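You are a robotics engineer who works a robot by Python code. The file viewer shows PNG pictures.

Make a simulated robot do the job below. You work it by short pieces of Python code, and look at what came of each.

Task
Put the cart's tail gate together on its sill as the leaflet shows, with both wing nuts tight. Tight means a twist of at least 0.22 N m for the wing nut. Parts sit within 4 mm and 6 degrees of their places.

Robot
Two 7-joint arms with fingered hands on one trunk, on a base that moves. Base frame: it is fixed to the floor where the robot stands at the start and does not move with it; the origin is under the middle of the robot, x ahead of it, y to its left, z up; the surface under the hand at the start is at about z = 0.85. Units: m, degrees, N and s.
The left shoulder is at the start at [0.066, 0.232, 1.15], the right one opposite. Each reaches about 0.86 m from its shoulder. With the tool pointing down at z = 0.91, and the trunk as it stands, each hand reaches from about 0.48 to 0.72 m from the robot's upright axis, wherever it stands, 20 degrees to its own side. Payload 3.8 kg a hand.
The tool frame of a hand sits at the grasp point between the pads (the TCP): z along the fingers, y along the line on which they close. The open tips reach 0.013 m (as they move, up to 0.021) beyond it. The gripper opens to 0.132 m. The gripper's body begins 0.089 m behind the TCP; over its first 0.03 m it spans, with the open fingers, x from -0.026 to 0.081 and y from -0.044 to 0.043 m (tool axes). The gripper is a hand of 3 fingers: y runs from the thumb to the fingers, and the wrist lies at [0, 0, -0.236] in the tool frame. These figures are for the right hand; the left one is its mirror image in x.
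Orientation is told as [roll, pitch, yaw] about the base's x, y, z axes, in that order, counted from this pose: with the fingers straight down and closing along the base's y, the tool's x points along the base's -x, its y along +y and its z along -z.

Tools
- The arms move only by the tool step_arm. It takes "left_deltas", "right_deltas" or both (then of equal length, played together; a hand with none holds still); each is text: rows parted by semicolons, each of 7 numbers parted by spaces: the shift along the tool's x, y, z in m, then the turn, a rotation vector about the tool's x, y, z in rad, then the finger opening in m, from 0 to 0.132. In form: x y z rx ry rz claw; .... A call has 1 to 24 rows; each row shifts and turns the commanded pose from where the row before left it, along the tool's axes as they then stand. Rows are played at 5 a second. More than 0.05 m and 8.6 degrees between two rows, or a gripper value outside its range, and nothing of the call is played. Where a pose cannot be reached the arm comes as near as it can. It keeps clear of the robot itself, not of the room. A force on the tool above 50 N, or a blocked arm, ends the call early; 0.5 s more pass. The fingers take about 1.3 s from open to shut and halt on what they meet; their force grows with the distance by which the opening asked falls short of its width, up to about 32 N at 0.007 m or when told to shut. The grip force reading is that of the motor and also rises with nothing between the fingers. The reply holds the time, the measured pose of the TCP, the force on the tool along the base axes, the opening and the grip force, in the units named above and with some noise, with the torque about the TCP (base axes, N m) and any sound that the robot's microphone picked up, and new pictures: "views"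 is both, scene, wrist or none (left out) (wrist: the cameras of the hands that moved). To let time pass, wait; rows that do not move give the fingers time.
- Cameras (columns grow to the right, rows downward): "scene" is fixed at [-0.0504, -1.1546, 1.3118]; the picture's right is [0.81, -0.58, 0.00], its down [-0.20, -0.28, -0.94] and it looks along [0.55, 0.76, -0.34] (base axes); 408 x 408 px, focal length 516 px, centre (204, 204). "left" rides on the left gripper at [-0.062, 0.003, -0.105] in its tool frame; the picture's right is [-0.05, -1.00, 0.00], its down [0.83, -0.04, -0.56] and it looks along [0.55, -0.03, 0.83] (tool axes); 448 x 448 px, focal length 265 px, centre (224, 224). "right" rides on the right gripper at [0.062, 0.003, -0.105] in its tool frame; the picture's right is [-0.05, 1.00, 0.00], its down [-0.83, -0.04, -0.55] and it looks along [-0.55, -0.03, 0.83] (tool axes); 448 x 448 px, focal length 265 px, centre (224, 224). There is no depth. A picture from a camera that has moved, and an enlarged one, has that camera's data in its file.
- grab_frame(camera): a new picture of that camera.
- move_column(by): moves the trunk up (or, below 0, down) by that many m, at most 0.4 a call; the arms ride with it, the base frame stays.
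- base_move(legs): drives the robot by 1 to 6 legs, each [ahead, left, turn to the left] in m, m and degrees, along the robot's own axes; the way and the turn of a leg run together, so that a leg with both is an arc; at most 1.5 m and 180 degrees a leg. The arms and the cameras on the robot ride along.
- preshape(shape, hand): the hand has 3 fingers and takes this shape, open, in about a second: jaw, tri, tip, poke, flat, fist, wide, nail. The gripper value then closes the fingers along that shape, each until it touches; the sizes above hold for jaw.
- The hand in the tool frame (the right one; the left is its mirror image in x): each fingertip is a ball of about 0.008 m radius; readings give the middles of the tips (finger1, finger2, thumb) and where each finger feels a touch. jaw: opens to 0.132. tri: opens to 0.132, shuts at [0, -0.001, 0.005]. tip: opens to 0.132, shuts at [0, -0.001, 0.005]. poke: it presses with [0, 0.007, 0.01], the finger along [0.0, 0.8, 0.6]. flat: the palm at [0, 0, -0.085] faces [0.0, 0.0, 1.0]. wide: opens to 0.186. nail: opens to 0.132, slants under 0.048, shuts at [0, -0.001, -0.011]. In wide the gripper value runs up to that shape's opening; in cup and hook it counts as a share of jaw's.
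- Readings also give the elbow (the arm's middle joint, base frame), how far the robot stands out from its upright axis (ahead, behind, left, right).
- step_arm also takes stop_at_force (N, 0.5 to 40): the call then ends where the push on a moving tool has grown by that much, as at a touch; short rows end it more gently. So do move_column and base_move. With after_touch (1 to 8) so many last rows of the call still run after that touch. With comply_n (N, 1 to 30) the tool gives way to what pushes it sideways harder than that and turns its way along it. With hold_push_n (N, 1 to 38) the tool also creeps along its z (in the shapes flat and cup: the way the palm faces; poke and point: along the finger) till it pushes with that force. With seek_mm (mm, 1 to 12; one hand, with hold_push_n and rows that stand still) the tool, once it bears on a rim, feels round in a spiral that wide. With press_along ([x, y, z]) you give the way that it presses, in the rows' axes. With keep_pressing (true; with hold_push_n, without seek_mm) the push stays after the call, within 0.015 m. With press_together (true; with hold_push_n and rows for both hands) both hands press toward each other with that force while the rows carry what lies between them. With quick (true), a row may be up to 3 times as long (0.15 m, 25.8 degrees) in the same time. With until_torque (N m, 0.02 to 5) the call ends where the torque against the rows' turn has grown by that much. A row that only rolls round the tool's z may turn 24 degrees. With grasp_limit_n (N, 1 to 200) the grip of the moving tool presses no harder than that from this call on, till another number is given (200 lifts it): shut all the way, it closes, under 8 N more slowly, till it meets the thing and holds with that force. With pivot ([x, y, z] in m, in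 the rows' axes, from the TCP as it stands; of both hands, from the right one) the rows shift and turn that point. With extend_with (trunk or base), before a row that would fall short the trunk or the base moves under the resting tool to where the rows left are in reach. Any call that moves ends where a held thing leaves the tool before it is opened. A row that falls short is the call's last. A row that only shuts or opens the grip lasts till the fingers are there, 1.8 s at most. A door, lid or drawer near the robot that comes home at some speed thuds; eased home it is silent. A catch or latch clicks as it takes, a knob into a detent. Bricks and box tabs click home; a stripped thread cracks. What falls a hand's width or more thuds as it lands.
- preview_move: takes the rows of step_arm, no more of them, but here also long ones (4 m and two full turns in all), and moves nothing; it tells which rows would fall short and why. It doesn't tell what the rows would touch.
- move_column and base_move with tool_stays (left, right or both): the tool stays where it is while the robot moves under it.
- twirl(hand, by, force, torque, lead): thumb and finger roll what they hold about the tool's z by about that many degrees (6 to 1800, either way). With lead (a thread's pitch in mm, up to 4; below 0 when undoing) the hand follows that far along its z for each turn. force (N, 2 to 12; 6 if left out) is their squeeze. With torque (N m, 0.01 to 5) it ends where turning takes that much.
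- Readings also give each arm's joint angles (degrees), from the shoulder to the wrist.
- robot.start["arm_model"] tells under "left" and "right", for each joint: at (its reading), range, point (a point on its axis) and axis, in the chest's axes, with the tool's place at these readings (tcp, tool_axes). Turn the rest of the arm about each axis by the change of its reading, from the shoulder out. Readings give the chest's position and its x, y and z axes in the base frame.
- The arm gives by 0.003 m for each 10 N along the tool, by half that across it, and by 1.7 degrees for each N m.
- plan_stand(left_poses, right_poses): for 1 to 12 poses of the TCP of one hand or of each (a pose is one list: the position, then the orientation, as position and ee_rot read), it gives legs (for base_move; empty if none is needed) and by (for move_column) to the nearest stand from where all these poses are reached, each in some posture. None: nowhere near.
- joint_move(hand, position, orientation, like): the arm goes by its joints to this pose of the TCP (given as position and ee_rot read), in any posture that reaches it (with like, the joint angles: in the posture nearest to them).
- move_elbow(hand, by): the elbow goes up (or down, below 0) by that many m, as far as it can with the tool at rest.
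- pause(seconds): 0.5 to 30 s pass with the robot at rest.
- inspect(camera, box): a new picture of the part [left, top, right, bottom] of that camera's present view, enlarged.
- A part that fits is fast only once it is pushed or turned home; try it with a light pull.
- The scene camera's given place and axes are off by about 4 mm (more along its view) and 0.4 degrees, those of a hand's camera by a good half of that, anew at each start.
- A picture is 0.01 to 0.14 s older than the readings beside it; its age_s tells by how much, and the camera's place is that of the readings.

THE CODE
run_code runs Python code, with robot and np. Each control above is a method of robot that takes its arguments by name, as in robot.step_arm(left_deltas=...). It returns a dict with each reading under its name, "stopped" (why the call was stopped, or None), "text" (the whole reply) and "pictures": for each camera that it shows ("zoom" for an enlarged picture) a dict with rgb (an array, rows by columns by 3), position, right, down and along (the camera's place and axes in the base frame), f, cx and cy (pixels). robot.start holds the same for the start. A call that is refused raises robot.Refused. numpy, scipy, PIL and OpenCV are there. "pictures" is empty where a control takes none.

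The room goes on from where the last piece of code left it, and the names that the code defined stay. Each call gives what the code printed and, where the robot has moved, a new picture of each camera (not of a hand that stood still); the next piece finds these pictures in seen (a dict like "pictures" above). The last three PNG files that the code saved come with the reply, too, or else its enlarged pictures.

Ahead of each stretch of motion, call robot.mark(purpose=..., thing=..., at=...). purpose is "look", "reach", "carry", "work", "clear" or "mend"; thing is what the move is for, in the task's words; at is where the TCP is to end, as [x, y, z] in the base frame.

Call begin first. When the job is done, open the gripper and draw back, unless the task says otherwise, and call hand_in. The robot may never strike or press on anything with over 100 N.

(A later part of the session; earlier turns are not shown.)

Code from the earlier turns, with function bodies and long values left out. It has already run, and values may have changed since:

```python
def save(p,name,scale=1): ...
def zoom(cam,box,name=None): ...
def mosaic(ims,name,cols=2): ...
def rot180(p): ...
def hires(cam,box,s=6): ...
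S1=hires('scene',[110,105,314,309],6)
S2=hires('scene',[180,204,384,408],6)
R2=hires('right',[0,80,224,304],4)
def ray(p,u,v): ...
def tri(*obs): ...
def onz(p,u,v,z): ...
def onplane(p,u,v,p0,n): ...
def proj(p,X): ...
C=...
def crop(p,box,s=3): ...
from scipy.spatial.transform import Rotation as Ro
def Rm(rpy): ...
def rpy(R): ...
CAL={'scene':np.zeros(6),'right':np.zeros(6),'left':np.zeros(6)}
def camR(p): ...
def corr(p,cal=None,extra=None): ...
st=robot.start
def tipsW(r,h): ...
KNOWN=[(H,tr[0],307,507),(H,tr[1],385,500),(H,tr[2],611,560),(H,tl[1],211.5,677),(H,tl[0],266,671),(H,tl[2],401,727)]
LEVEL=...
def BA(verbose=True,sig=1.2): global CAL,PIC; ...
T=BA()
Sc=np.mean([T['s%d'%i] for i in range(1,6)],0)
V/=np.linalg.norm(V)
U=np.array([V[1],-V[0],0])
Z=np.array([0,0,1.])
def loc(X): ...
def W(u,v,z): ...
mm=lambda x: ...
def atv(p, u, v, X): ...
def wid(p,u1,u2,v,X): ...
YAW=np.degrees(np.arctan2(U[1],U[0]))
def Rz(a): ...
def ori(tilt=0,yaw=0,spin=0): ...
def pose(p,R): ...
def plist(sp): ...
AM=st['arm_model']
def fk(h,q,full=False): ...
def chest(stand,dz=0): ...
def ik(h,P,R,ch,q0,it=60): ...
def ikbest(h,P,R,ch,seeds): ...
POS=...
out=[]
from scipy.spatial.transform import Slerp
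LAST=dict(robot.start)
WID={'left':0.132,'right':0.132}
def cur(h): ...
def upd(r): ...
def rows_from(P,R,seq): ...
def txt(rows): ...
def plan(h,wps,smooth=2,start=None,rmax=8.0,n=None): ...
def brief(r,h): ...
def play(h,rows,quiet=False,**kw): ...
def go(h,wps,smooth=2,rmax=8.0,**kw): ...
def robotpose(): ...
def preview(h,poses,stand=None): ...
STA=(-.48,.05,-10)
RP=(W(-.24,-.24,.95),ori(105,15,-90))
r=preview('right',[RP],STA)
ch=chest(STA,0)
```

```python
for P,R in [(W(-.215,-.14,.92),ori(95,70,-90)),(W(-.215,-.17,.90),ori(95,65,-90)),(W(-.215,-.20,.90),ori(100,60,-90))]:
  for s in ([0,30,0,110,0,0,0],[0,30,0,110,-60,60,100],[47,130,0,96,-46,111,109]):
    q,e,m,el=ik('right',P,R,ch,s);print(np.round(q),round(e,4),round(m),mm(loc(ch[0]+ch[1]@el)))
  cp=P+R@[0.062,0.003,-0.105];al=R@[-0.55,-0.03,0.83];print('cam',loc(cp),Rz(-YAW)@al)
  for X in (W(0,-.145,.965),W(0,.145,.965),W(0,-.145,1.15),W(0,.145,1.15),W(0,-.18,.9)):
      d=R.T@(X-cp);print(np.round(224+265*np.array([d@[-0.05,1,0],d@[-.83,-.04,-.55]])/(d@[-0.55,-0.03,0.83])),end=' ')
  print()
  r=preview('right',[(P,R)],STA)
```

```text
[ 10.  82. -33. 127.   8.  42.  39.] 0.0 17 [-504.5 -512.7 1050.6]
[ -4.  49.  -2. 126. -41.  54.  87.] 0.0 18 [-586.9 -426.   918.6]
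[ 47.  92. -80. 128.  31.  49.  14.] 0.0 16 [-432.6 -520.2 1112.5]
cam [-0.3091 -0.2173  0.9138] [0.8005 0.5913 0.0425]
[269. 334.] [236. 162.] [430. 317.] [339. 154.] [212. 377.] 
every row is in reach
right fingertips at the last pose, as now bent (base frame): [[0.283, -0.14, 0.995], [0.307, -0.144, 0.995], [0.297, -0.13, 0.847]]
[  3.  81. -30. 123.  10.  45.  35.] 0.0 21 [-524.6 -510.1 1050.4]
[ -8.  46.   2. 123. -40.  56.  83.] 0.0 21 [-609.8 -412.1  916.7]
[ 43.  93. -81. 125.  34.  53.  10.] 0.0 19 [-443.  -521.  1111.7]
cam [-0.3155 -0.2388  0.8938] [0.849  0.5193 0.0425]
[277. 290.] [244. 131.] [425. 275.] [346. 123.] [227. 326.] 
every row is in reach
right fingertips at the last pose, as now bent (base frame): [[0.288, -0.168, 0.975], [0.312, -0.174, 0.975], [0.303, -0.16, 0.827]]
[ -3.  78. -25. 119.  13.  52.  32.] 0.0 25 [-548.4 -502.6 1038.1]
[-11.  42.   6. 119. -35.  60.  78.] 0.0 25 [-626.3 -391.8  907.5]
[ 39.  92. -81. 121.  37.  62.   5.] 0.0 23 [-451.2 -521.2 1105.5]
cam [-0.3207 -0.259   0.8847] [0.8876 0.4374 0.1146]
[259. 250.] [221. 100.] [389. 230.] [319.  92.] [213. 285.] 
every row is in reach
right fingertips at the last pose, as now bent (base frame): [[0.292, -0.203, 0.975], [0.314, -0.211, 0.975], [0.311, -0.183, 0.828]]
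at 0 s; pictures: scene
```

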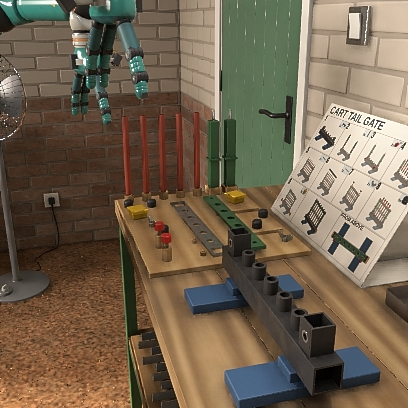

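```python
CAMT={}
for h in ('left','right'):
    p=st['pictures'][h];P,R=np.array(st[h+'_position']),Rm(st[h+'_ee_rot'])
    CAMT[h]=(R.T@(p['position']-P),R.T@camR(p))
def lookat(h,Cp,X,right):
    a=X-Cp;a/=np.linalg.norm(a);r=right-a*(right@a);r/=np.linalg.norm(r);Rc=np.array([r,np.cross(a,r),a]).T
    R=Rc@CAMT[h][1].T;return Cp-R@CAMT[h][0],R
PK=lookat('right',W(-.325,-.24,.93),W(0,-.04,1.03),Z);print(mm(loc(PK[0])),Rz(-YAW)@PK[1])
def tostand(p,r,stand):
    b,hd=robotpose();Rr=Rz(hd-(YAW+stand[2]));return b+Rr@(p-W(stand[0],stand[1],0)),Rr@r
pk=tostand(*PK,STA)
rows,seq=plan('right',[(pk[0],pk[1],None,0.04)])
pv=robot.preview_move(right_deltas=txt(rows));print(len(rows),pv['text'])
def leg_to(stand):
    b,hd=robotpose();D=Rz(-hd)@(W(stand[0],stand[1],0)-b);th=YAW+stand[2]-hd;t=np.radians(th)
    k=np.sinc(t/2/np.pi);a=Rz(-th/2)@D/k;return [float(a[0]),float(a[1]),float(th)]
print(leg_to(STA))
if 'every row' in pv['text']:
    robot.mark(purpose='reach',thing='first post',at=[float(x) for x in W(.104,.654,1.045)])
    play('right',rows)
    r=upd(robot.base_move(legs=[leg_to(STA)]));brief(r,'left');brief(r,'right');print(r['robot x, y, heading'],loc(robotpose()[0]),r['chest position'])
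```

```text
[-227.5 -170.8  961.5] [[-0.8805 -0.261   0.3958]
 [ 0.4346 -0.1107  0.8938]
 [-0.1894  0.959   0.2109]]
15 every row is in reach
right fingertips at the last pose, as now bent (base frame): [[0.261, -0.176, 1.033], [0.283, -0.183, 1.037], [0.307, -0.157, 0.892]]
[0.11566637548875405, -0.43420698921591955, -30.695658448177582]
t 3.5 stop None right loc [-304.5  406.7  963.3] rpy [102.4 -11.    4.4] w 0.1318 gf 0.1 F(uvz) [-0.1  1.5  0.3] T [0.01 0.04 0.  ] q [79.6, 95.9, -121.5, 129.4, 40.3, 65.3, -8.6]
    right joints allow a turn about the tool's z of : [180.0, -170.0]
t 8.0 stop None left loc [ -65.9  -78.3 1105. ] rpy [ -0.2  -0.1 -11.1] w 0.132 gf 0.0 F(uvz) [ 0.8  0.1 -0.1] T [-0.02 -0.02  0.02] q [141.3, 37.1, -88.7, 84.2, -55.8, 88.9, -15.2]
t 8.0 stop None right loc [-235.9 -176.7  961.2] rpy [102.3 -10.9 -27.2] w 0.1318 gf 0.1 F(uvz) [-0.1 -0.3  0.4] T [-0.01 -0.01 -0.02] q [79.5, 95.9, -121.6, 129.5, 40.3, 65.2, -8.6]
[-0.0042, -0.4475, -31.5] [-0.4823  0.0464  0.    ] [0.0116, -0.4551, 1.1316]
at 8 s; pictures: scene, right, left
```

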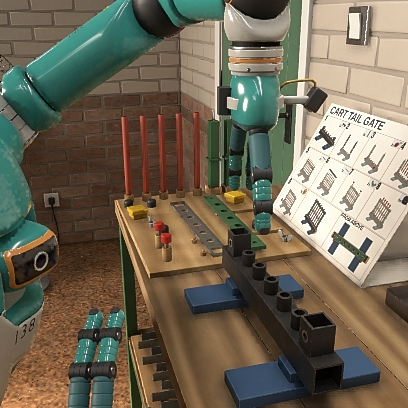

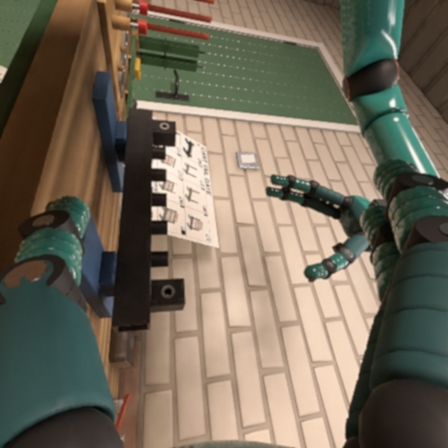

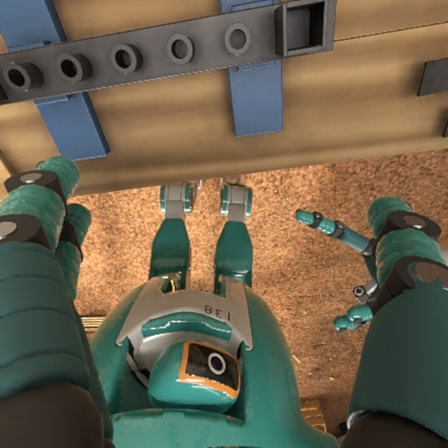

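```python
def snap(cam,box,s,pid,name=None,scale=1):
    p=hires(cam,box,s);p['cam']=cam;p['id']='scene' if cam=='scene' else pid
    if name: save(p,name,scale)
    return p
La=snap('left',[0,0,336,112],4,'l1','a.png')
Ra=snap('right',[100,110,212,334],4,'r1','b.png')
Sa=snap('scene',[204,136,340,272],6,'s','c.png')
la=corr(La)
for k in ('s1','s2','s3','s4','s5'): print(k,proj(la,T[k]))
ra=corr(Ra);print(proj(ra,T['pinhole']),proj(ra,W(-.016,-.145,.945)))
for x in tipsW(LAST,'left'): print(proj(corr(Sa),x))
print(LAST['left_position'],La['position'],seen['left']['position'])
```

```text
s1 [ 62.1073 299.1055]
s2 [270.089 260.981]
s3 [488.0192 223.5187]
s4 [714.9166 183.6169]
s5 [949.3529 142.7899]
[261.1506  61.7443] [271.9623 721.7658]
[280.4827 295.9141]
[177.3657 295.5022]
[348.3166 540.8851]
[0.3426, -0.7095, 1.105] [ 0.3979 -0.7394  1.2117] [ 0.3979 -0.7394  1.2117]
at 8 s; pictures: a.png, b.png, c.png
```

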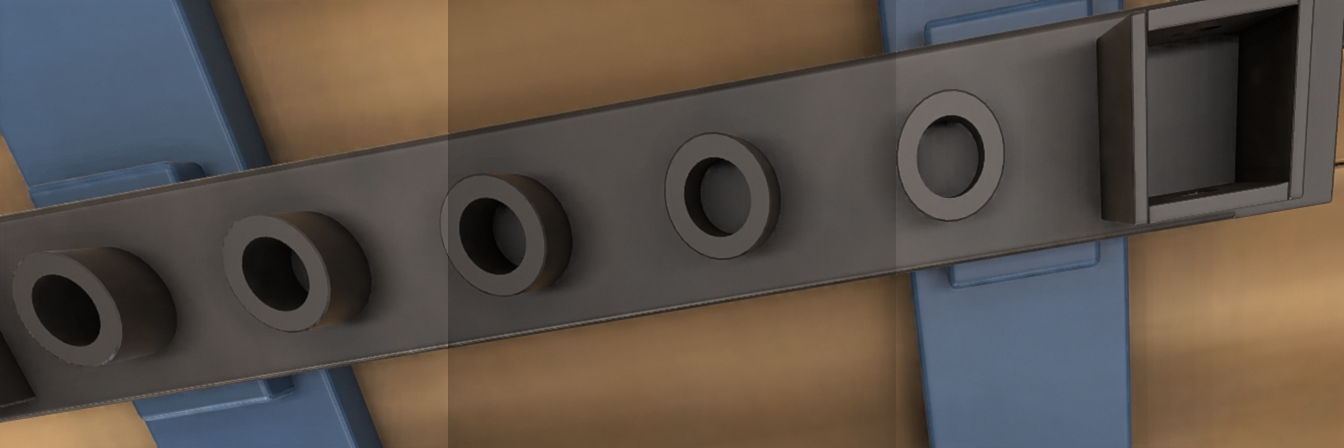

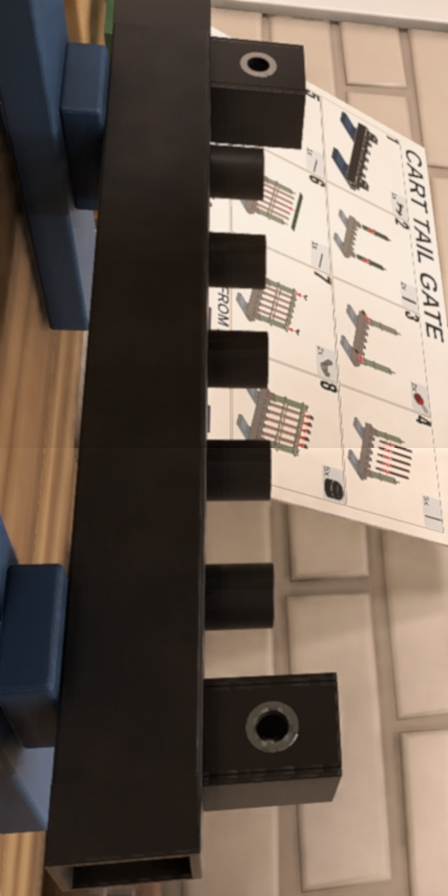

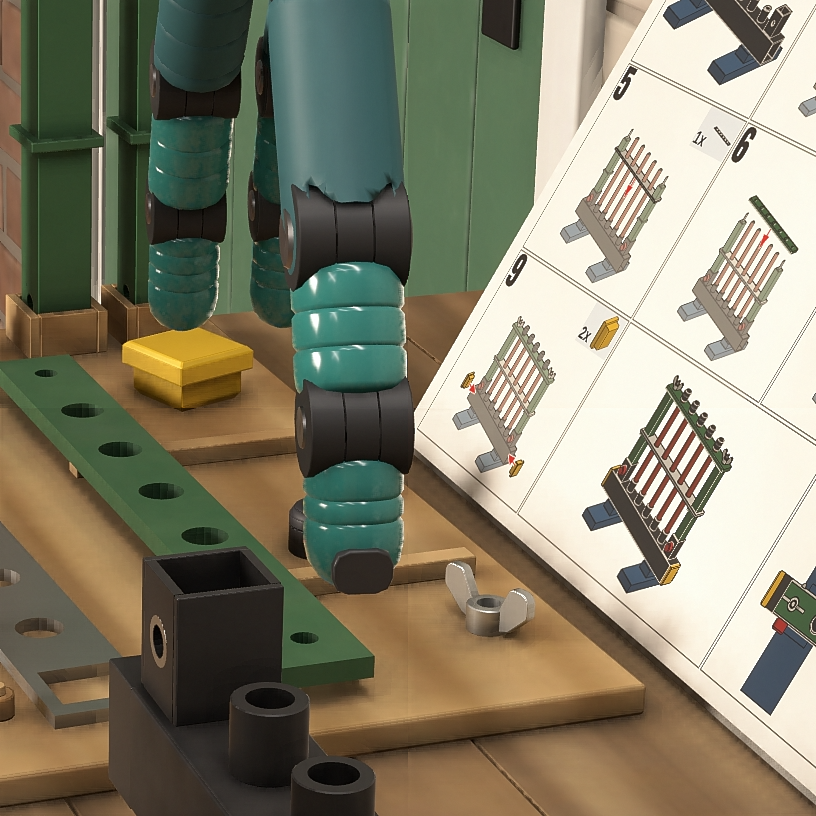

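```python
for k,uv in zip(('s1','s2','s3','s4','s5'),[(67,310.5),(275,273.5),(493,236),(717,197.5),(950.5,156.5)]): C[k].append((La,*uv))
C['pinhole'].append((Ra,258,64));C['pinholeR']=[(S2,749,794),(Ra,272,727)]
C['kFL']=[(S2,741,675),(La,1149,207)];C['kBL']=[(S2,857,655),(La,1149,30)];C['kBR']=[(S2,919,722),(La,1298,7)];C['kFR']=[(S2,797,742),(La,1289,183)]
C['lFL']=[(S2,287,149),(R2,717,543),(Ra,305,45)];C['lBL']=[(S2,387,139),(R2,701,606)];C['lBR']=[(S2,427,177),(R2,623,588)];C['lFR']=[(S2,317,188),(R2,639,526)]
LEVEL+= [['kFL','kBL','kBR','kFR','lFL','lBL','lBR','lFR'],['pinhole','pinholeR']]
tl1=tipsW(LAST,'left');KNOWN+=[(Sa,tl1[1],183,297),(Sa,tl1[2],353,543)]
T=BA()
```

```text
scene [-0.1287 -0.2502 -0.2725] [0.1638 0.1915 0.3368] sd [0.9401 0.9171 1.4305] [0.0691 0.0732 0.1035]
right [-0.3718 -1.6744  2.7294] [ 0.0819 -0.0194 -0.0171] sd [0.987  1.0691 0.799 ] [0.1452 0.1221 0.0788]
left [-2.2197 -0.478   3.3608] [-0.2041 -0.1137 -0.0154] sd [1.2262 1.1134 0.9953] [0.2381 0.1681 0.144 ]
pin1 [ 0.4312 -0.3617  0.9163] [0.8 0.8 0.6] scene:-0.8,-0.2 r0:-0.5,0.8
pin2 [ 0.4517 -0.3013  0.9164] [0.9 0.9 0.6] scene:-0.5,0.8 r0:0.0,0.8
g1 [ 0.5506 -0.3454  0.8675] [1.1 0.9 0.8] scene:-0.0,-0.0 r0:-0.1,0.0
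g2 [ 0.5651 -0.2999  0.8675] [1.1 1.  0.8] scene:-0.1,-0.6 r0:-0.4,-0.1
g3 [ 0.5795 -0.2539  0.8675] [1.2 1.1 0.8] scene:-0.1,0.0 r0:-0.1,0.1
g4 [ 0.5934 -0.2081  0.8675] [1.2 1.2 0.8] scene:-0.0,0.3 r0:0.1,0.1
g5 [ 0.6072 -0.1623  0.8675] [1.3 1.3 0.8] scene:0.4,0.4 r0:0.5,-0.3
t0 [ 0.604  -0.4261  0.8781] [1.1 0.9 0.8] scene:-0.1,-0.4 r0:-0.3,-0.1
t2 [ 0.6353 -0.3345  0.8782] [1.2 1.  0.8] scene:0.4,0.2 r0:0.4,-0.5
t3 [ 0.6511 -0.2889  0.8781] [1.3 1.1 0.8] scene:-0.1,0.2 r0:-0.0,0.3
t4 [ 0.6664 -0.2438  0.8781] [1.4 1.2 0.8] scene:-0.0,-0.1 r0:-0.1,0.0
t5 [ 0.6823 -0.198   0.8781] [1.4 1.3 0.9] scene:-0.0,-0.2 r0:-0.1,-0.1
t6 [ 0.6975 -0.1516  0.8781] [1.5 1.4 0.9] scene:0.4,0.0 r0:0.3,-0.5
w1 [ 0.6858 -0.4318  0.8719] [1.4 0.9 0.8] scene:0.1,0.2 r0:0.2,-0.1
s1 [ 0.4643 -0.5684  0.9475] [0.7 0.6 0.5] scene:0.1,0.0 r0:0.7,-0.1 l1:0.3,-0.1
s2 [ 0.4478 -0.6132  0.9475] [0.7 0.6 0.5] scene:-0.2,-0.1 r0:-0.0,-0.1 l1:0.0,-0.2
s3 [ 0.4308 -0.6584  0.9475] [0.7 0.6 0.5] scene:0.4,0.1 r0:-0.5,-0.2 l1:-0.5,0.3
s4 [ 0.414  -0.7035  0.9475] [0.7 0.6 0.5] scene:-0.3,0.2 r0:-0.0,0.6 l1:0.1,0.0
s5 [ 0.3971 -0.7488  0.9475] [0.7 0.6 0.5] scene:0.7,-0.1 r0:-0.1,0.1 l1:-0.2,0.5
pinhole [ 0.4665 -0.5167  0.9456] [0.8 0.6 0.5] scene:0.9,-0.1 r0:0.8,-1.5 r1:0.8,0.1
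peg1 [ 0.5023 -0.3856  0.8724] [1.  0.8 0.7] scene:-1.0,0.3 r0:-0.6,1.6
peg2 [ 0.5229 -0.3244  0.8724] [1.1 0.9 0.7] scene:-1.1,0.9 r0:-0.3,2.1
w2 [ 0.499  -0.1913  0.8719] [0.8 0.9 0.8] scene:2.8,-0.9 r0:0.4,-1.3 l0:-0.3,0.4
pinholeR [ 0.3646 -0.7893  0.9456] [0.7 0.6 0.5] scene:0.1,0.3 r1:0.2,-0.3
kFL [ 0.3718 -0.7781  0.9655] [0.7 0.7 0.5] scene:-1.2,-0.8 l1:0.7,-0.7
kBL [ 0.3967 -0.7875  0.9656] [0.7 0.7 0.5] scene:0.3,-0.0 l1:-0.1,0.2
kBR [ 0.3872 -0.8119  0.9656] [0.7 0.7 0.5] scene:-1.5,0.5 l1:0.2,-0.9
kFR [ 0.3626 -0.8026  0.9657] [0.7 0.7 0.5] scene:0.9,0.4 l1:-0.5,0.5
lFL [ 0.4719 -0.5019  0.9656] [0.8 0.6 0.4] scene:-0.5,-0.1 r0:-1.1,1.3 r1:-0.7,-0.7
lBL [ 0.5012 -0.5126  0.9655] [0.8 0.7 0.5] scene:-0.1,-1.4 r0:-0.6,-0.3
lBR [ 0.4908 -0.5425  0.9656] [0.8 0.6 0.5] scene:-0.0,0.4 r0:0.2,0.2
lFR [ 0.4611 -0.53    0.9657] [0.8 0.7 0.5] scene:1.3,0.0 r0:1.0,-2.1
[array([-1.6,  1.1]), array([0.1, 1.6]), array([3.2, 0.9]), array([-2. , -2.1]), array([-1.7, -0.1]), array([ 0.9, -0.3]), array([-1.9, -1.4]), array([ 1.5, -1.5])]
at 8 s; pictures: none, as the robot has not moved
```

```python
def setsill():
    global Sc,U,V,YAW
    pts=np.array([T['s%d'%i] for i in range(1,6)]+[np.mean([T[k] for k in ('lFL','lBL','lBR','lFR')],0),np.mean([T[k] for k in ('kFL','kBL','kBR','kFR')],0)])
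    Sc=pts[:5].mean(0);V=np.linalg.svd(pts[:,:2]-pts[:,:2].mean(0))[2][0];V=np.array([V[0],V[1],0])*np.sign(V[1]);U=np.array([V[1],-V[0],0]);YAW=np.degrees(np.arctan2(U[1],U[0]))
    print(Sc,YAW,[mm(loc(p)) for p in pts],mm(loc(T['pinhole'])),mm(loc(T['pinholeR'])))
setsill()
s1=corr(S1)
print([mm(loc(onz(s1,u,v,1.0875))) for u,v in [(620,33),(721,27)]])
robot.mark(purpose='reach',thing='first post',at=[float(x) for x in W(.104,.654,1.045)])
r=go('left',[(W(.06,.50,1.15),ori(30),0.07,0.045),(W(.104,.654,1.13),ori(35),0.065,0.035)])
Lb=snap('left',[112,112,336,336],4,'l2','a.png')
```

```text
[ 0.4308 -0.6585  0.9475] -20.430530269570067 [array([  0. ,  96.1, 947.5]), array([  0.1,  48.3, 947.5]), array([ -0. ,   0.1, 947.5]), array([ -0.1, -48.1, 947.5]), array([ -0.1, -96.4, 947.5]), array([ -0.4, 145.7, 965.6]), array([  -0.3, -145.9,  965.6])] [-16.  145.3 945.6] [ -16.4 -145.7  945.6]
[array([ 102.8,  652.6, 1087.5]), array([ 149.3,  654.7, 1087.5])]
t 12.3 stop None left loc [ 103.   654.  1132.6] rpy [  0.1 -34.9  -0.3] w 0.0639 gf 0.0 F(uvz) [0.2 0.8 0.1] T [-0.04  0.   -0.03] q [134.9, 116.4, -100.8, 67.3, -77.5, 74.9, -101.6]
    left joints allow a turn about the tool's z of : [70.0, -270.0]
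at 12 s; pictures: scene, left, a.png
```

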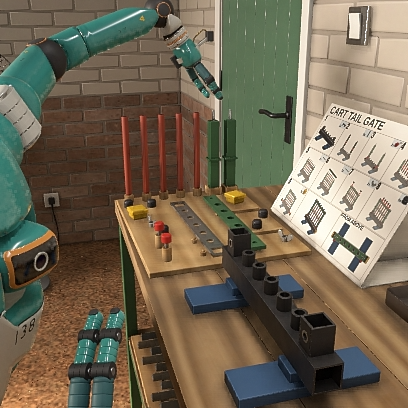

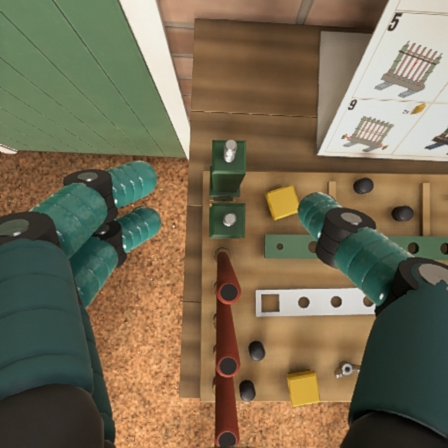

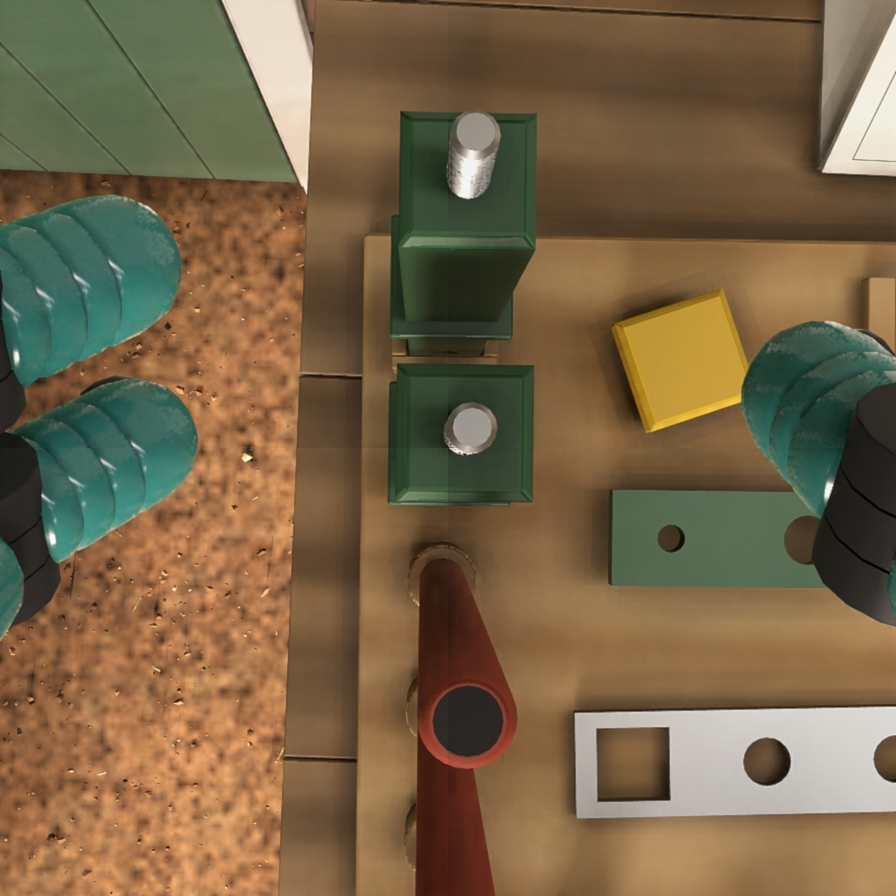

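```python
Lc=snap('left',[200,150,448,448],3,'l2','a.png');print(Lc['cx'],Lc['cy'],Lc['f'])
C['stud1']=[(S1,620.5,33.5),(Lb,471,427)];C['stud2']=[(S1,721,27.5),(Lb,476,133)];C['bar5']=[(S1,517.5,45),(Lb,468,721)]
C['t6'].append((Lb,671,538.5));C['g5'].append((Lb,766.5,761))
LEVEL+=[['stud1','stud2']]
T=BA(False);setsill()
for k in ('stud1','stud2','bar5','t6','g5'): print(k,mm(loc(T[k])),[np.round(proj(corr(p,None,PIC.get(p['id'])),T[k])-[u,v],1) for p,u,v in C[k]])
print(CAL)
lb=corr(Lb)
q=[loc(onz(lb,u,v,1.0595)) for u,v in [(397,365),(534,366),(532,502),(396,502)]];print(mm(q),mm(np.mean(q,0)))
q=[loc(onz(lb,u,v,1.0595)) for u,v in [(401,112),(536,114),(535,249),(399,247)]];print(mm(q),mm(np.mean(q,0)))
print(LAST['left_fingertips'])
```

```text
224.0 224.0 793.6
[ 0.4309 -0.6584  0.9474] -20.39555853913756 [array([  0. ,  96.1, 947.5]), array([  0.1,  48.3, 947.4]), array([ -0. ,   0.1, 947.4]), array([ -0.1, -48.1, 947.4]), array([ -0.1, -96.4, 947.4]), array([ -0.4, 145.8, 965.5]), array([  -0.3, -145.8,  965.5])] [-16.  145.3 945.6] [ -16.4 -145.8  945.6]
stud1 [ 102.2  650.2 1087.7] [array([-0.3, -0.2]), array([ 0. , -0.1])]
stud2 [ 148.1  651.1 1087.7] [array([-0.3,  0.3]), array([ 0. , -0.1])]
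bar5 [  56.1  648.9 1085.2] [array([0., 0.]), array([-0.,  0.])]
t6 [ 73.  568.2 878.1] [array([0.3, 0. ]), array([-0.1, -0.7]), array([-0.2, -0.1])]
g5 [ -7.5 527.6 867.1] [array([0.6, 0.2]), array([ 1., -0.]), array([0.4, 0.1])]
{'scene': array([ 0.0003, -0.0003, -0.0002,  0.0028,  0.0029,  0.0056]), 'right': array([-0.0005, -0.0016,  0.0025,  0.0016,  0.0002, -0.0005]), 'left': array([-0.002 , -0.0015,  0.0031, -0.0065, -0.0025, -0.0015])}
[[ 113.9  662.9 1059.5]
 [ 114.7  637.9 1059.5]
 [  89.9  637.4 1059.5]
 [  89.   662.1 1059.5]] [ 101.9  650.1 1059.5]
[[ 160.1  663.9 1059.5]
 [ 160.9  639.2 1059.5]
 [ 136.1  638.5 1059.5]
 [ 135.4  663.3 1059.5]] [ 148.1  651.2 1059.5]
[[-0.0123, 0.0399, 0.005], [0.0122, 0.0403, 0.0046], [-0.0002, -0.0409, 0.0037]]
at 12 s; pictures: a.png
```

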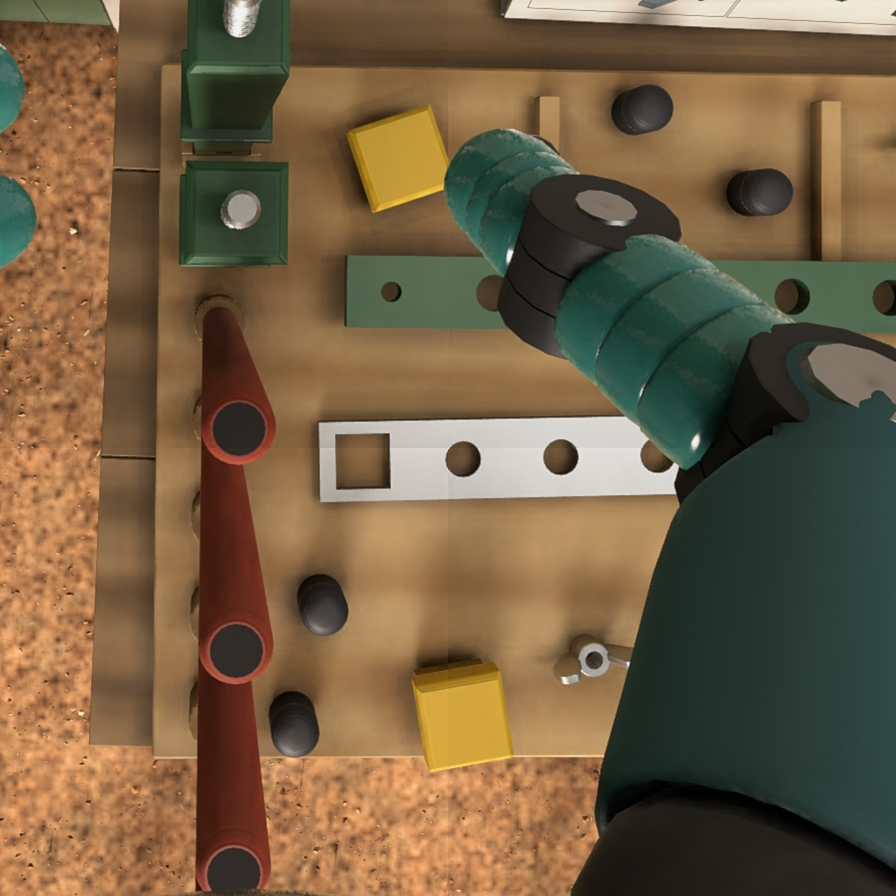

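```python
G1=(W(.0991,.6501,1.042),ori(35,1.5))
r=go('left',[(G1[0]+[0,0,.04],G1[1],0.055,0.03),(G1[0],None,0.045,0.02)])
def grip(h,w=0.0,**kw):
    return play(h,[[0,0,0,0,0,0,w]],**kw)
Ld=snap('left',[112,112,336,336],4,'l3','a.png')
Sb=snap('scene',[170,70,238,138],6,'s','b.png',2)
```

```text
t 13.8 stop None left loc [  99.8  650.2 1042.8] rpy [  0.2 -35.4   1.6] w 0.0444 gf 0.1 F(uvz) [ 0.2 -1.4 -0.8] T [ 0.02 -0.02  0.05] q [130.0, 121.5, -110.8, 78.3, -75.7, 58.8, -97.1]
    left joints allow a turn about the tool's z of : [70.0, -270.0]
at 14 s; pictures: scene, left, a.png, b.png
```

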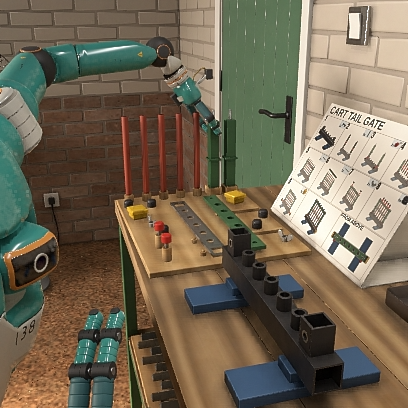

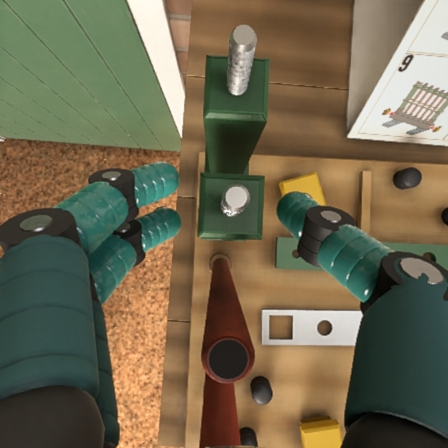

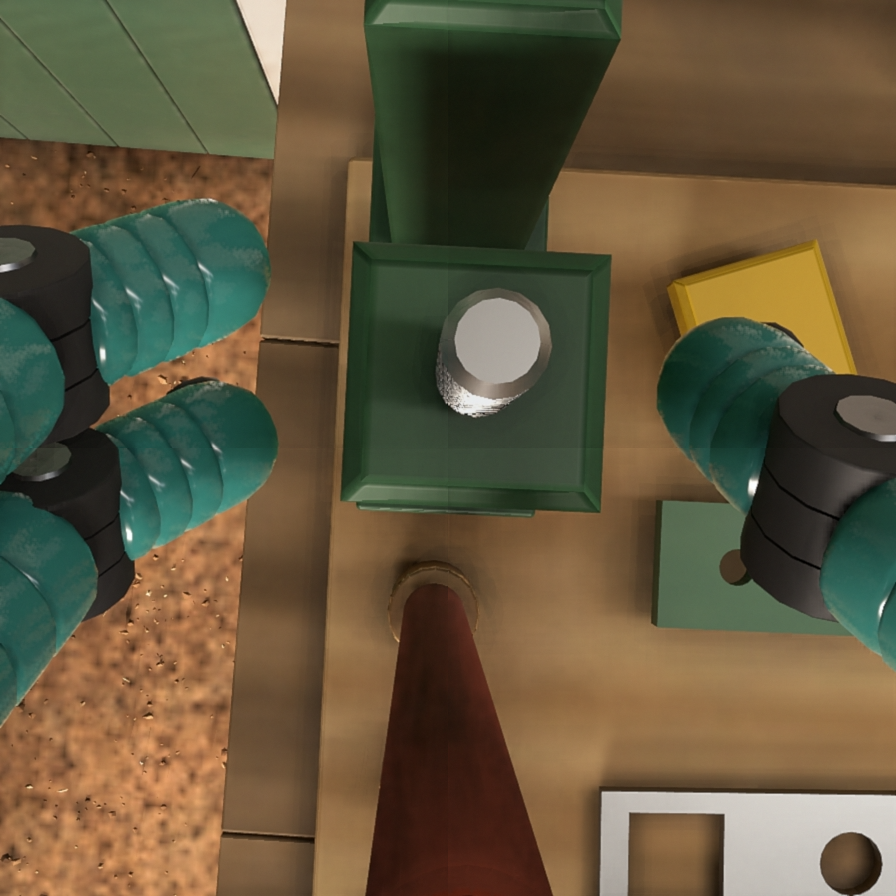

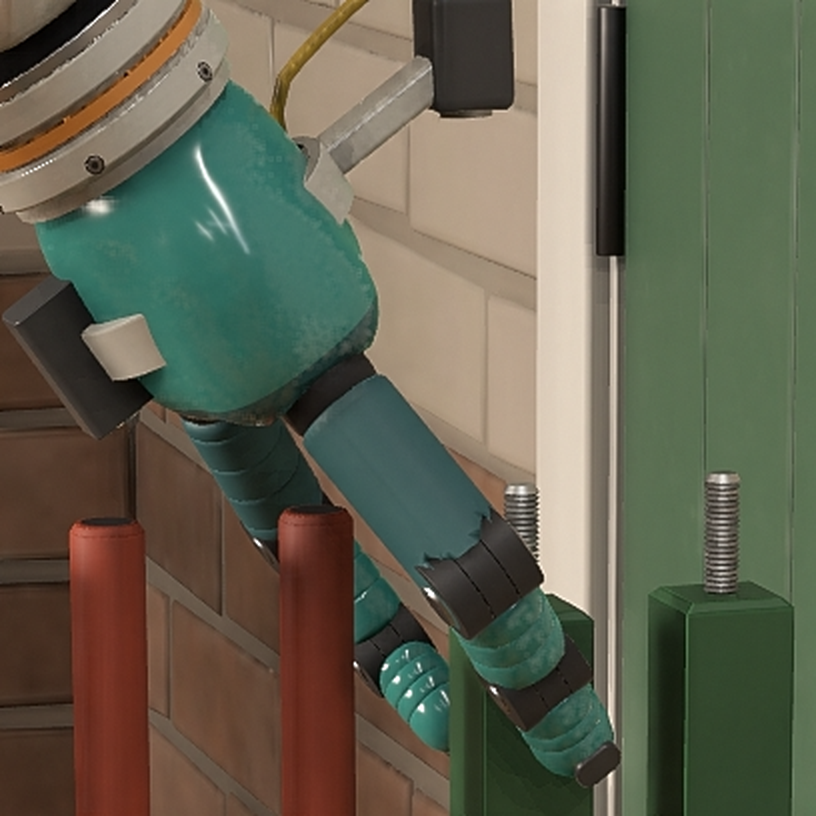

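```python
ld=corr(Ld);print(proj(ld,T['stud1']))
C['stud1'].append((Ld,497,341))
r=grip('left',0.0);print(r['left_fingertips']);print(r['text'])
PG,RG=cur('left')
Le=snap('left',[112,112,336,336],4,'l4','a.png')
```

```text
[503.0192 341.6954]
t 15.6 stop None left loc [  99.8  650.5 1042.4] rpy [  0.2 -35.4   1.6] w 0.021 gf 31.6 F(uvz) [0.  0.8 0.6] T [ 0.06  0.02 -0.01] q [130.0, 121.5, -110.8, 78.4, -75.7, 58.8, -97.0]
    left_mean force : [0.19, -0.1, 0.18]
    left_touch : [[-0.0112, 0.0133, 0.0048], [0.0109, 0.0122, 0.0054], [0.0003, -0.0119, 0.0032]]
    right_mean force : [0.28, 0.11, 0.15]
    left joints allow a turn about the tool's z of : [70.0, -270.0]
[[-0.0119, 0.0177, 0.0047], [0.0118, 0.0179, 0.005], [0.0003, -0.0172, 0.003]]
time_s: 15.6
left_position: [0.7511, -0.0835, 1.0424]
left_ee_rot: [0.2, -35.4, -18.8]
left_ft_force: [0.3, 0.7, 0.6]
left_mean force: [0.19, -0.1, 0.18]
left_ft_torque: [0.06, 0.0, -0.01]
left_gripper_width: 0.021
left_grip_force: 31.6
left_shape: jaw
left_fingertips: [[-0.0119, 0.0177, 0.0047], [0.0118, 0.0179, 0.005], [0.0003, -0.0172, 0.003]]
left_touch: [[-0.0112, 0.0133, 0.0048], [0.0109, 0.0122, 0.0054], [0.0003, -0.0119, 0.0032]]
left_joint angles: [130.0, 121.5, -110.8, 78.4, -75.7, 58.8, -97.0]
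left_elbow: [0.3275, -0.0022, 1.2111]
right_position: [0.1481, -0.7412, 0.9627]
right_ee_rot: [102.3, -10.9, -47.6]
right_ft_force: [1.7, -0.4, 0.4]
right_mean force: [0.28, 0.11, 0.15]
right_ft_torque: [-0.03, 0.01, 0.04]
right_gripper_width: 0.1318
right_grip_force: 0.0
right_shape: jaw
right_fingertips: [[0.0121, 0.0735, 0.0048], [-0.012, 0.0743, 0.0049], [-0.0001, -0.0749, 0.0042]]
right_joint angles: [79.8, 96.3, -121.5, 129.8, 40.1, 65.1, -8.4]
right_elbow: [-0.153, -0.9911, 1.1643]
left joints allow a turn about the tool's z of: [70.0, -270.0]
trunk travel left (down, up): [-0.428, 0.054]
robot x, y, heading: [-0.0042, -0.4478, -31.5]
stands out: [0.478, 0.28, 0.761, 0.622]
chest position: [0.0119, -0.457, 1.1289]
chest axes: [[0.8013, -0.4928, -0.3392], [0.5238, 0.8519, -0.0001], [0.289, -0.1776, 0.9407]]
at 16 s; pictures: scene, left, a.png
```

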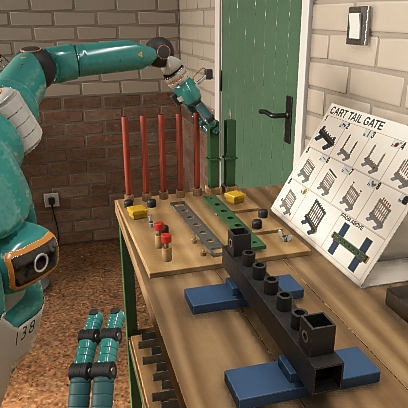

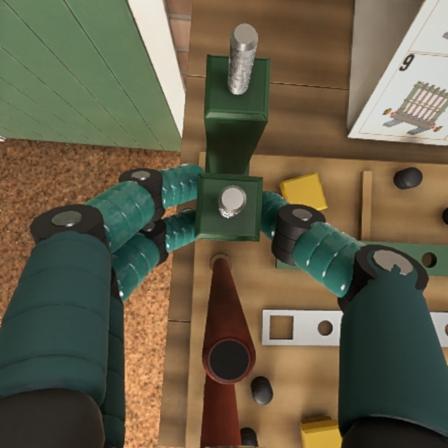

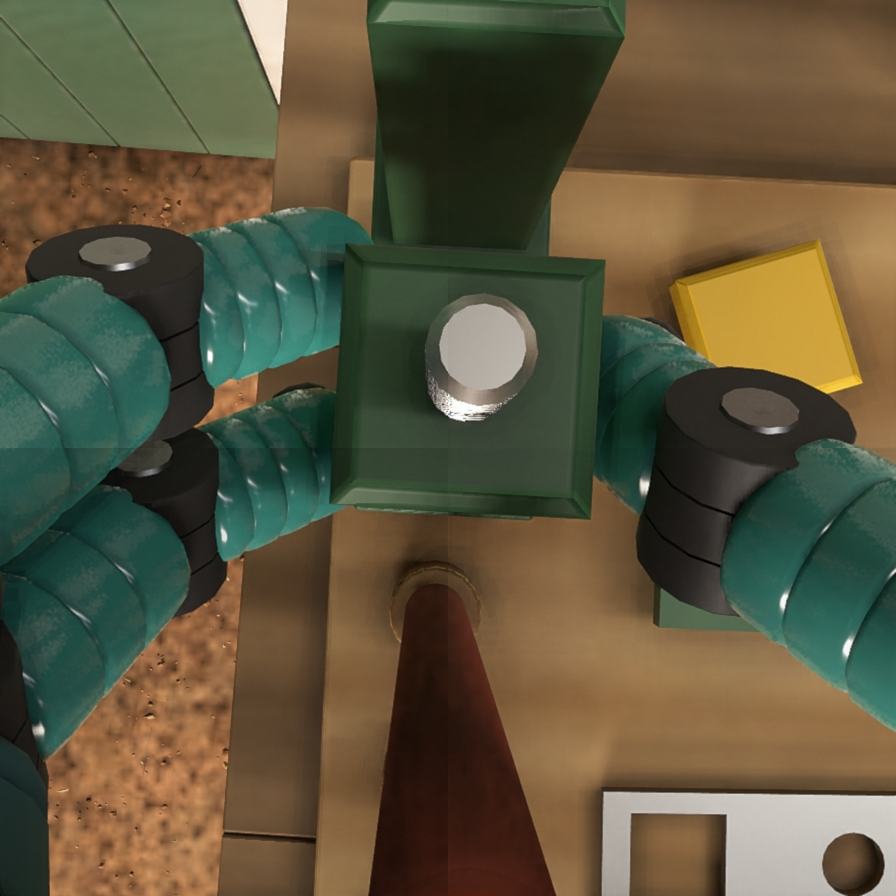

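```python
robot.mark(purpose='carry',thing='first post',at=[float(x) for x in W(-.003,-.1458,1.106)])
r=go('left',[(PG+[0,0,.025],RG,None,0.012),(PG+[0,0,.095],RG,None,0.03),(W(.08,.45,1.175),ori(35,0),None,0.045),(W(0.0,-.10,1.175),ori(35),None,0.045),(W(-.003,-.1458,1.158),ori(35),None,0.02)])
Sc1=snap('scene',[280,270,348,338],6,'s','a.png',2)
Rb=snap('right',[150,255,224.6,329.6],6,'r2','b.png',2)
Lf=snap('left',[168,140,280,252],4,'l5','c.png',2)
```

```text
t 21.9 stop None left loc [   1.2 -146.5 1160.4] rpy [ -0.1 -34.8  -0. ] w 0.0209 gf 32.6 F(uvz) [ 0.2 -0.2 -3.5] T [-0.02 -0.01 -0.03] q [147.8, 25.8, -88.4, 78.9, -84.9, 89.3, 3.5]
    left_touch : [[-0.0112, 0.0132, 0.0047], [0.012, 0.0127, 0.0047], [-0.0009, -0.012, 0.0021]]
    left joints allow a turn about the tool's z of : [170.0, -170.0]
at 22 s; pictures: scene, left, a.png, b.png, c.png
```

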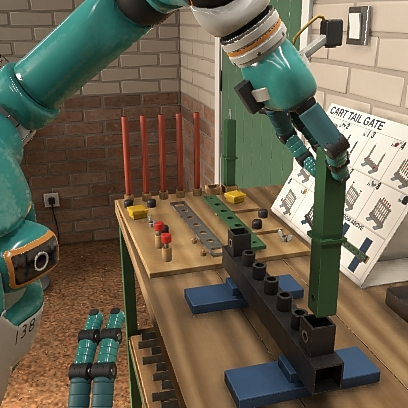

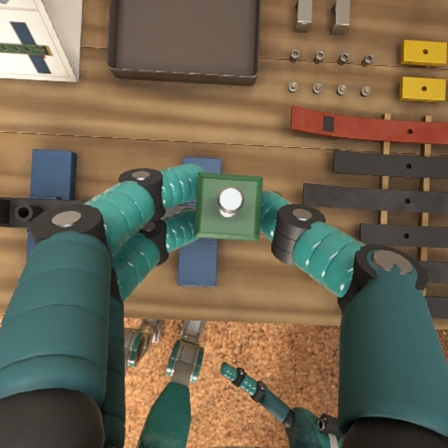

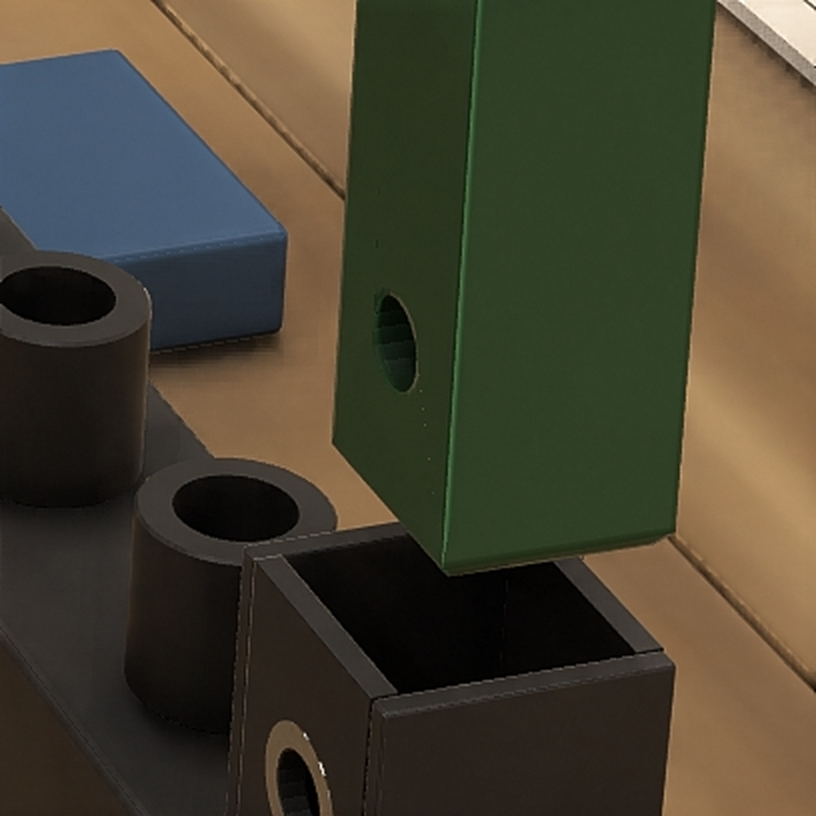

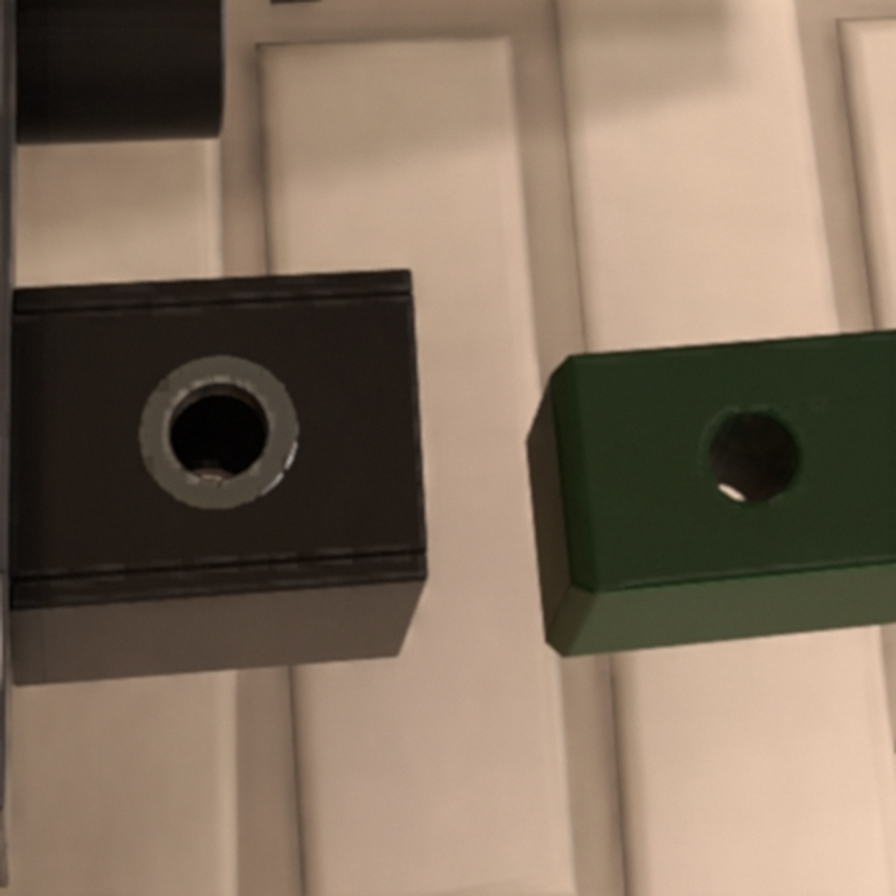

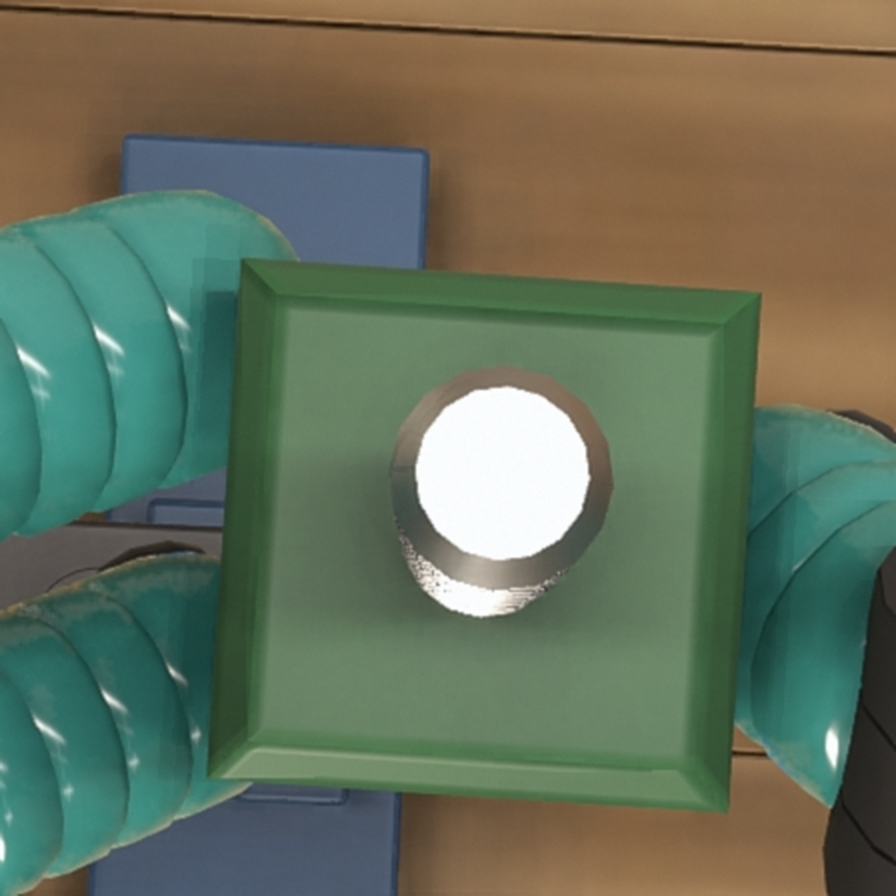

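```python
def refit(p,refs):
    """corrected picture, turned a little so that known points fall on their pixels"""
    q=corr(p);d=np.mean([np.array([u,v])-proj(q,X) for X,u,v in refs],0);q['cx']+=d[0];q['cy']+=d[1];q['shift']=d;return q
rb=refit(Rb,[(T['pinholeR'],219/2,432/2)]);sc=corr(Sc1);print(rb['shift'])
pts=[]
for a,b in [((444,567),(597,590)),((333,441),(570,356)),((677,531),(567,657)),((395,342),(752,454))]:
    x,e=tri((sc,a[0]/2,a[1]/2),(rb,b[0]/2,b[1]/2));print(mm(loc(x)),e);pts.append(loc(x))
print('foot centre',mm((pts[1]+pts[2])/2))
lf=corr(Lf);zt=LAST['left_position'][2]+1.0595-1.0424
q=[loc(onz(lf,u/2,v/2,zt)) for u,v in [(243,259),(761,294),(728,812),(208,777)]];print(mm(q),mm(np.mean(q,0)))
Sd=snap('scene',[270,150,406,286],3,'s','a.png',2)
```

```text
[10.23   -2.2014]
[ -11.9 -163.1  982.4] [np.float64(0.2), np.float64(0.2)]
[ -11.4 -138.4  981.9] [np.float64(0.1), np.float64(0.1)]
[  13.1 -163.7  982.6] [np.float64(0.1), np.float64(0.1)]
[ -11.7 -150.1  999.9] [np.float64(0.1), np.float64(0.1)]
foot centre [   0.8 -151.1  982.2]
[[  13.9 -133.2 1177.5]
 [  13.5 -158.3 1177.5]
 [ -11.7 -157.8 1177.5]
 [ -11.1 -132.6 1177.5]] [   1.2 -145.5 1177.5]
at 22 s; pictures: a.png
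```

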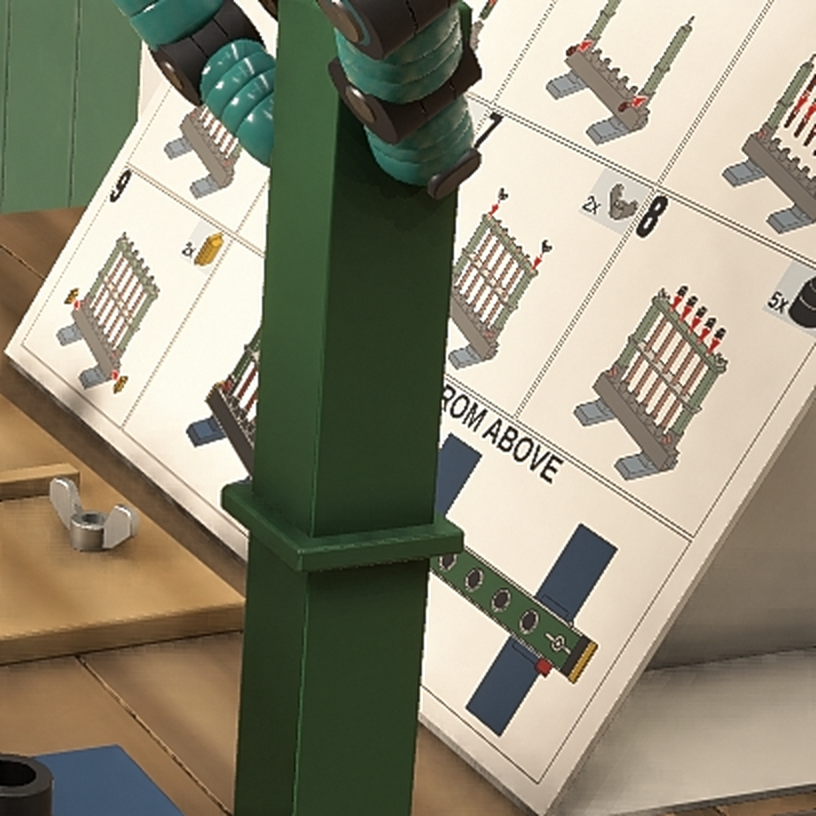

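```python
def Wl(x): return W(*x)
def align(a,b):
    a=a/np.linalg.norm(a);b=b/np.linalg.norm(b);c=np.cross(a,b);s=np.linalg.norm(c)
    return np.eye(3) if s<1e-9 else Ro.from_rotvec(c/s*np.arctan2(s,a@b)).as_matrix()
def retarget(h,foot,axis,foot_to,axis_to=Z,dyaw=0):
    P,R=cur(h);Q=Ro.from_rotvec(np.array(axis_to)/np.linalg.norm(axis_to)*np.radians(dyaw)).as_matrix()@align(axis,axis_to)
    return foot_to+Q@(P-foot),Q@R
foot=W(.0008,-.1511,.9822);top=W(.0012,-.1455,1.1775)
P1,R1_=retarget('left',foot,top-foot,W(-.0003,-.1458,.9822),Z,1.2)
r=go('left',[(P1-[0,0,.006],R1_,None,0.004),(P1-[0,0,.056],None,None,0.005)],smooth=1,stop_at_force=10)
Sc1=snap('scene',[280,290,348,358],6,'s','a.png',2)
Rb=snap('right',[150,255,224.6,329.6],6,'r2','b.png',2)
```

```text
t 23.7 stop stopped in row 6 (left hand): the force on the tool changed by as much as was asked; the commanded pose now lies on the row's line, as far along as the tool got left loc [  -3.7 -146.3 1147.7] rpy [  2.  -34.9  -0. ] w 0.0211 gf 32.5 F(uvz) [-0.2 -0.3 -0.7] T [-0.02 -0.01  0.01] q [147.4, 24.3, -89.3, 79.3, -85.2, 90.1, 5.3]
    left_touch : [[-0.0114, 0.0129, 0.0056], [0.0118, 0.0133, 0.0043], [-0.0002, -0.0128, 0.0037]]
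    left joints allow a turn about the tool's z of : [170.0, -170.0]
    stopped in row 6 (left hand) : the force on the tool changed by as much as was asked; the commanded pose now lies on the row's line, as far along as the tool got
at 24 s; pictures: scene, left, a.png, b.png
```

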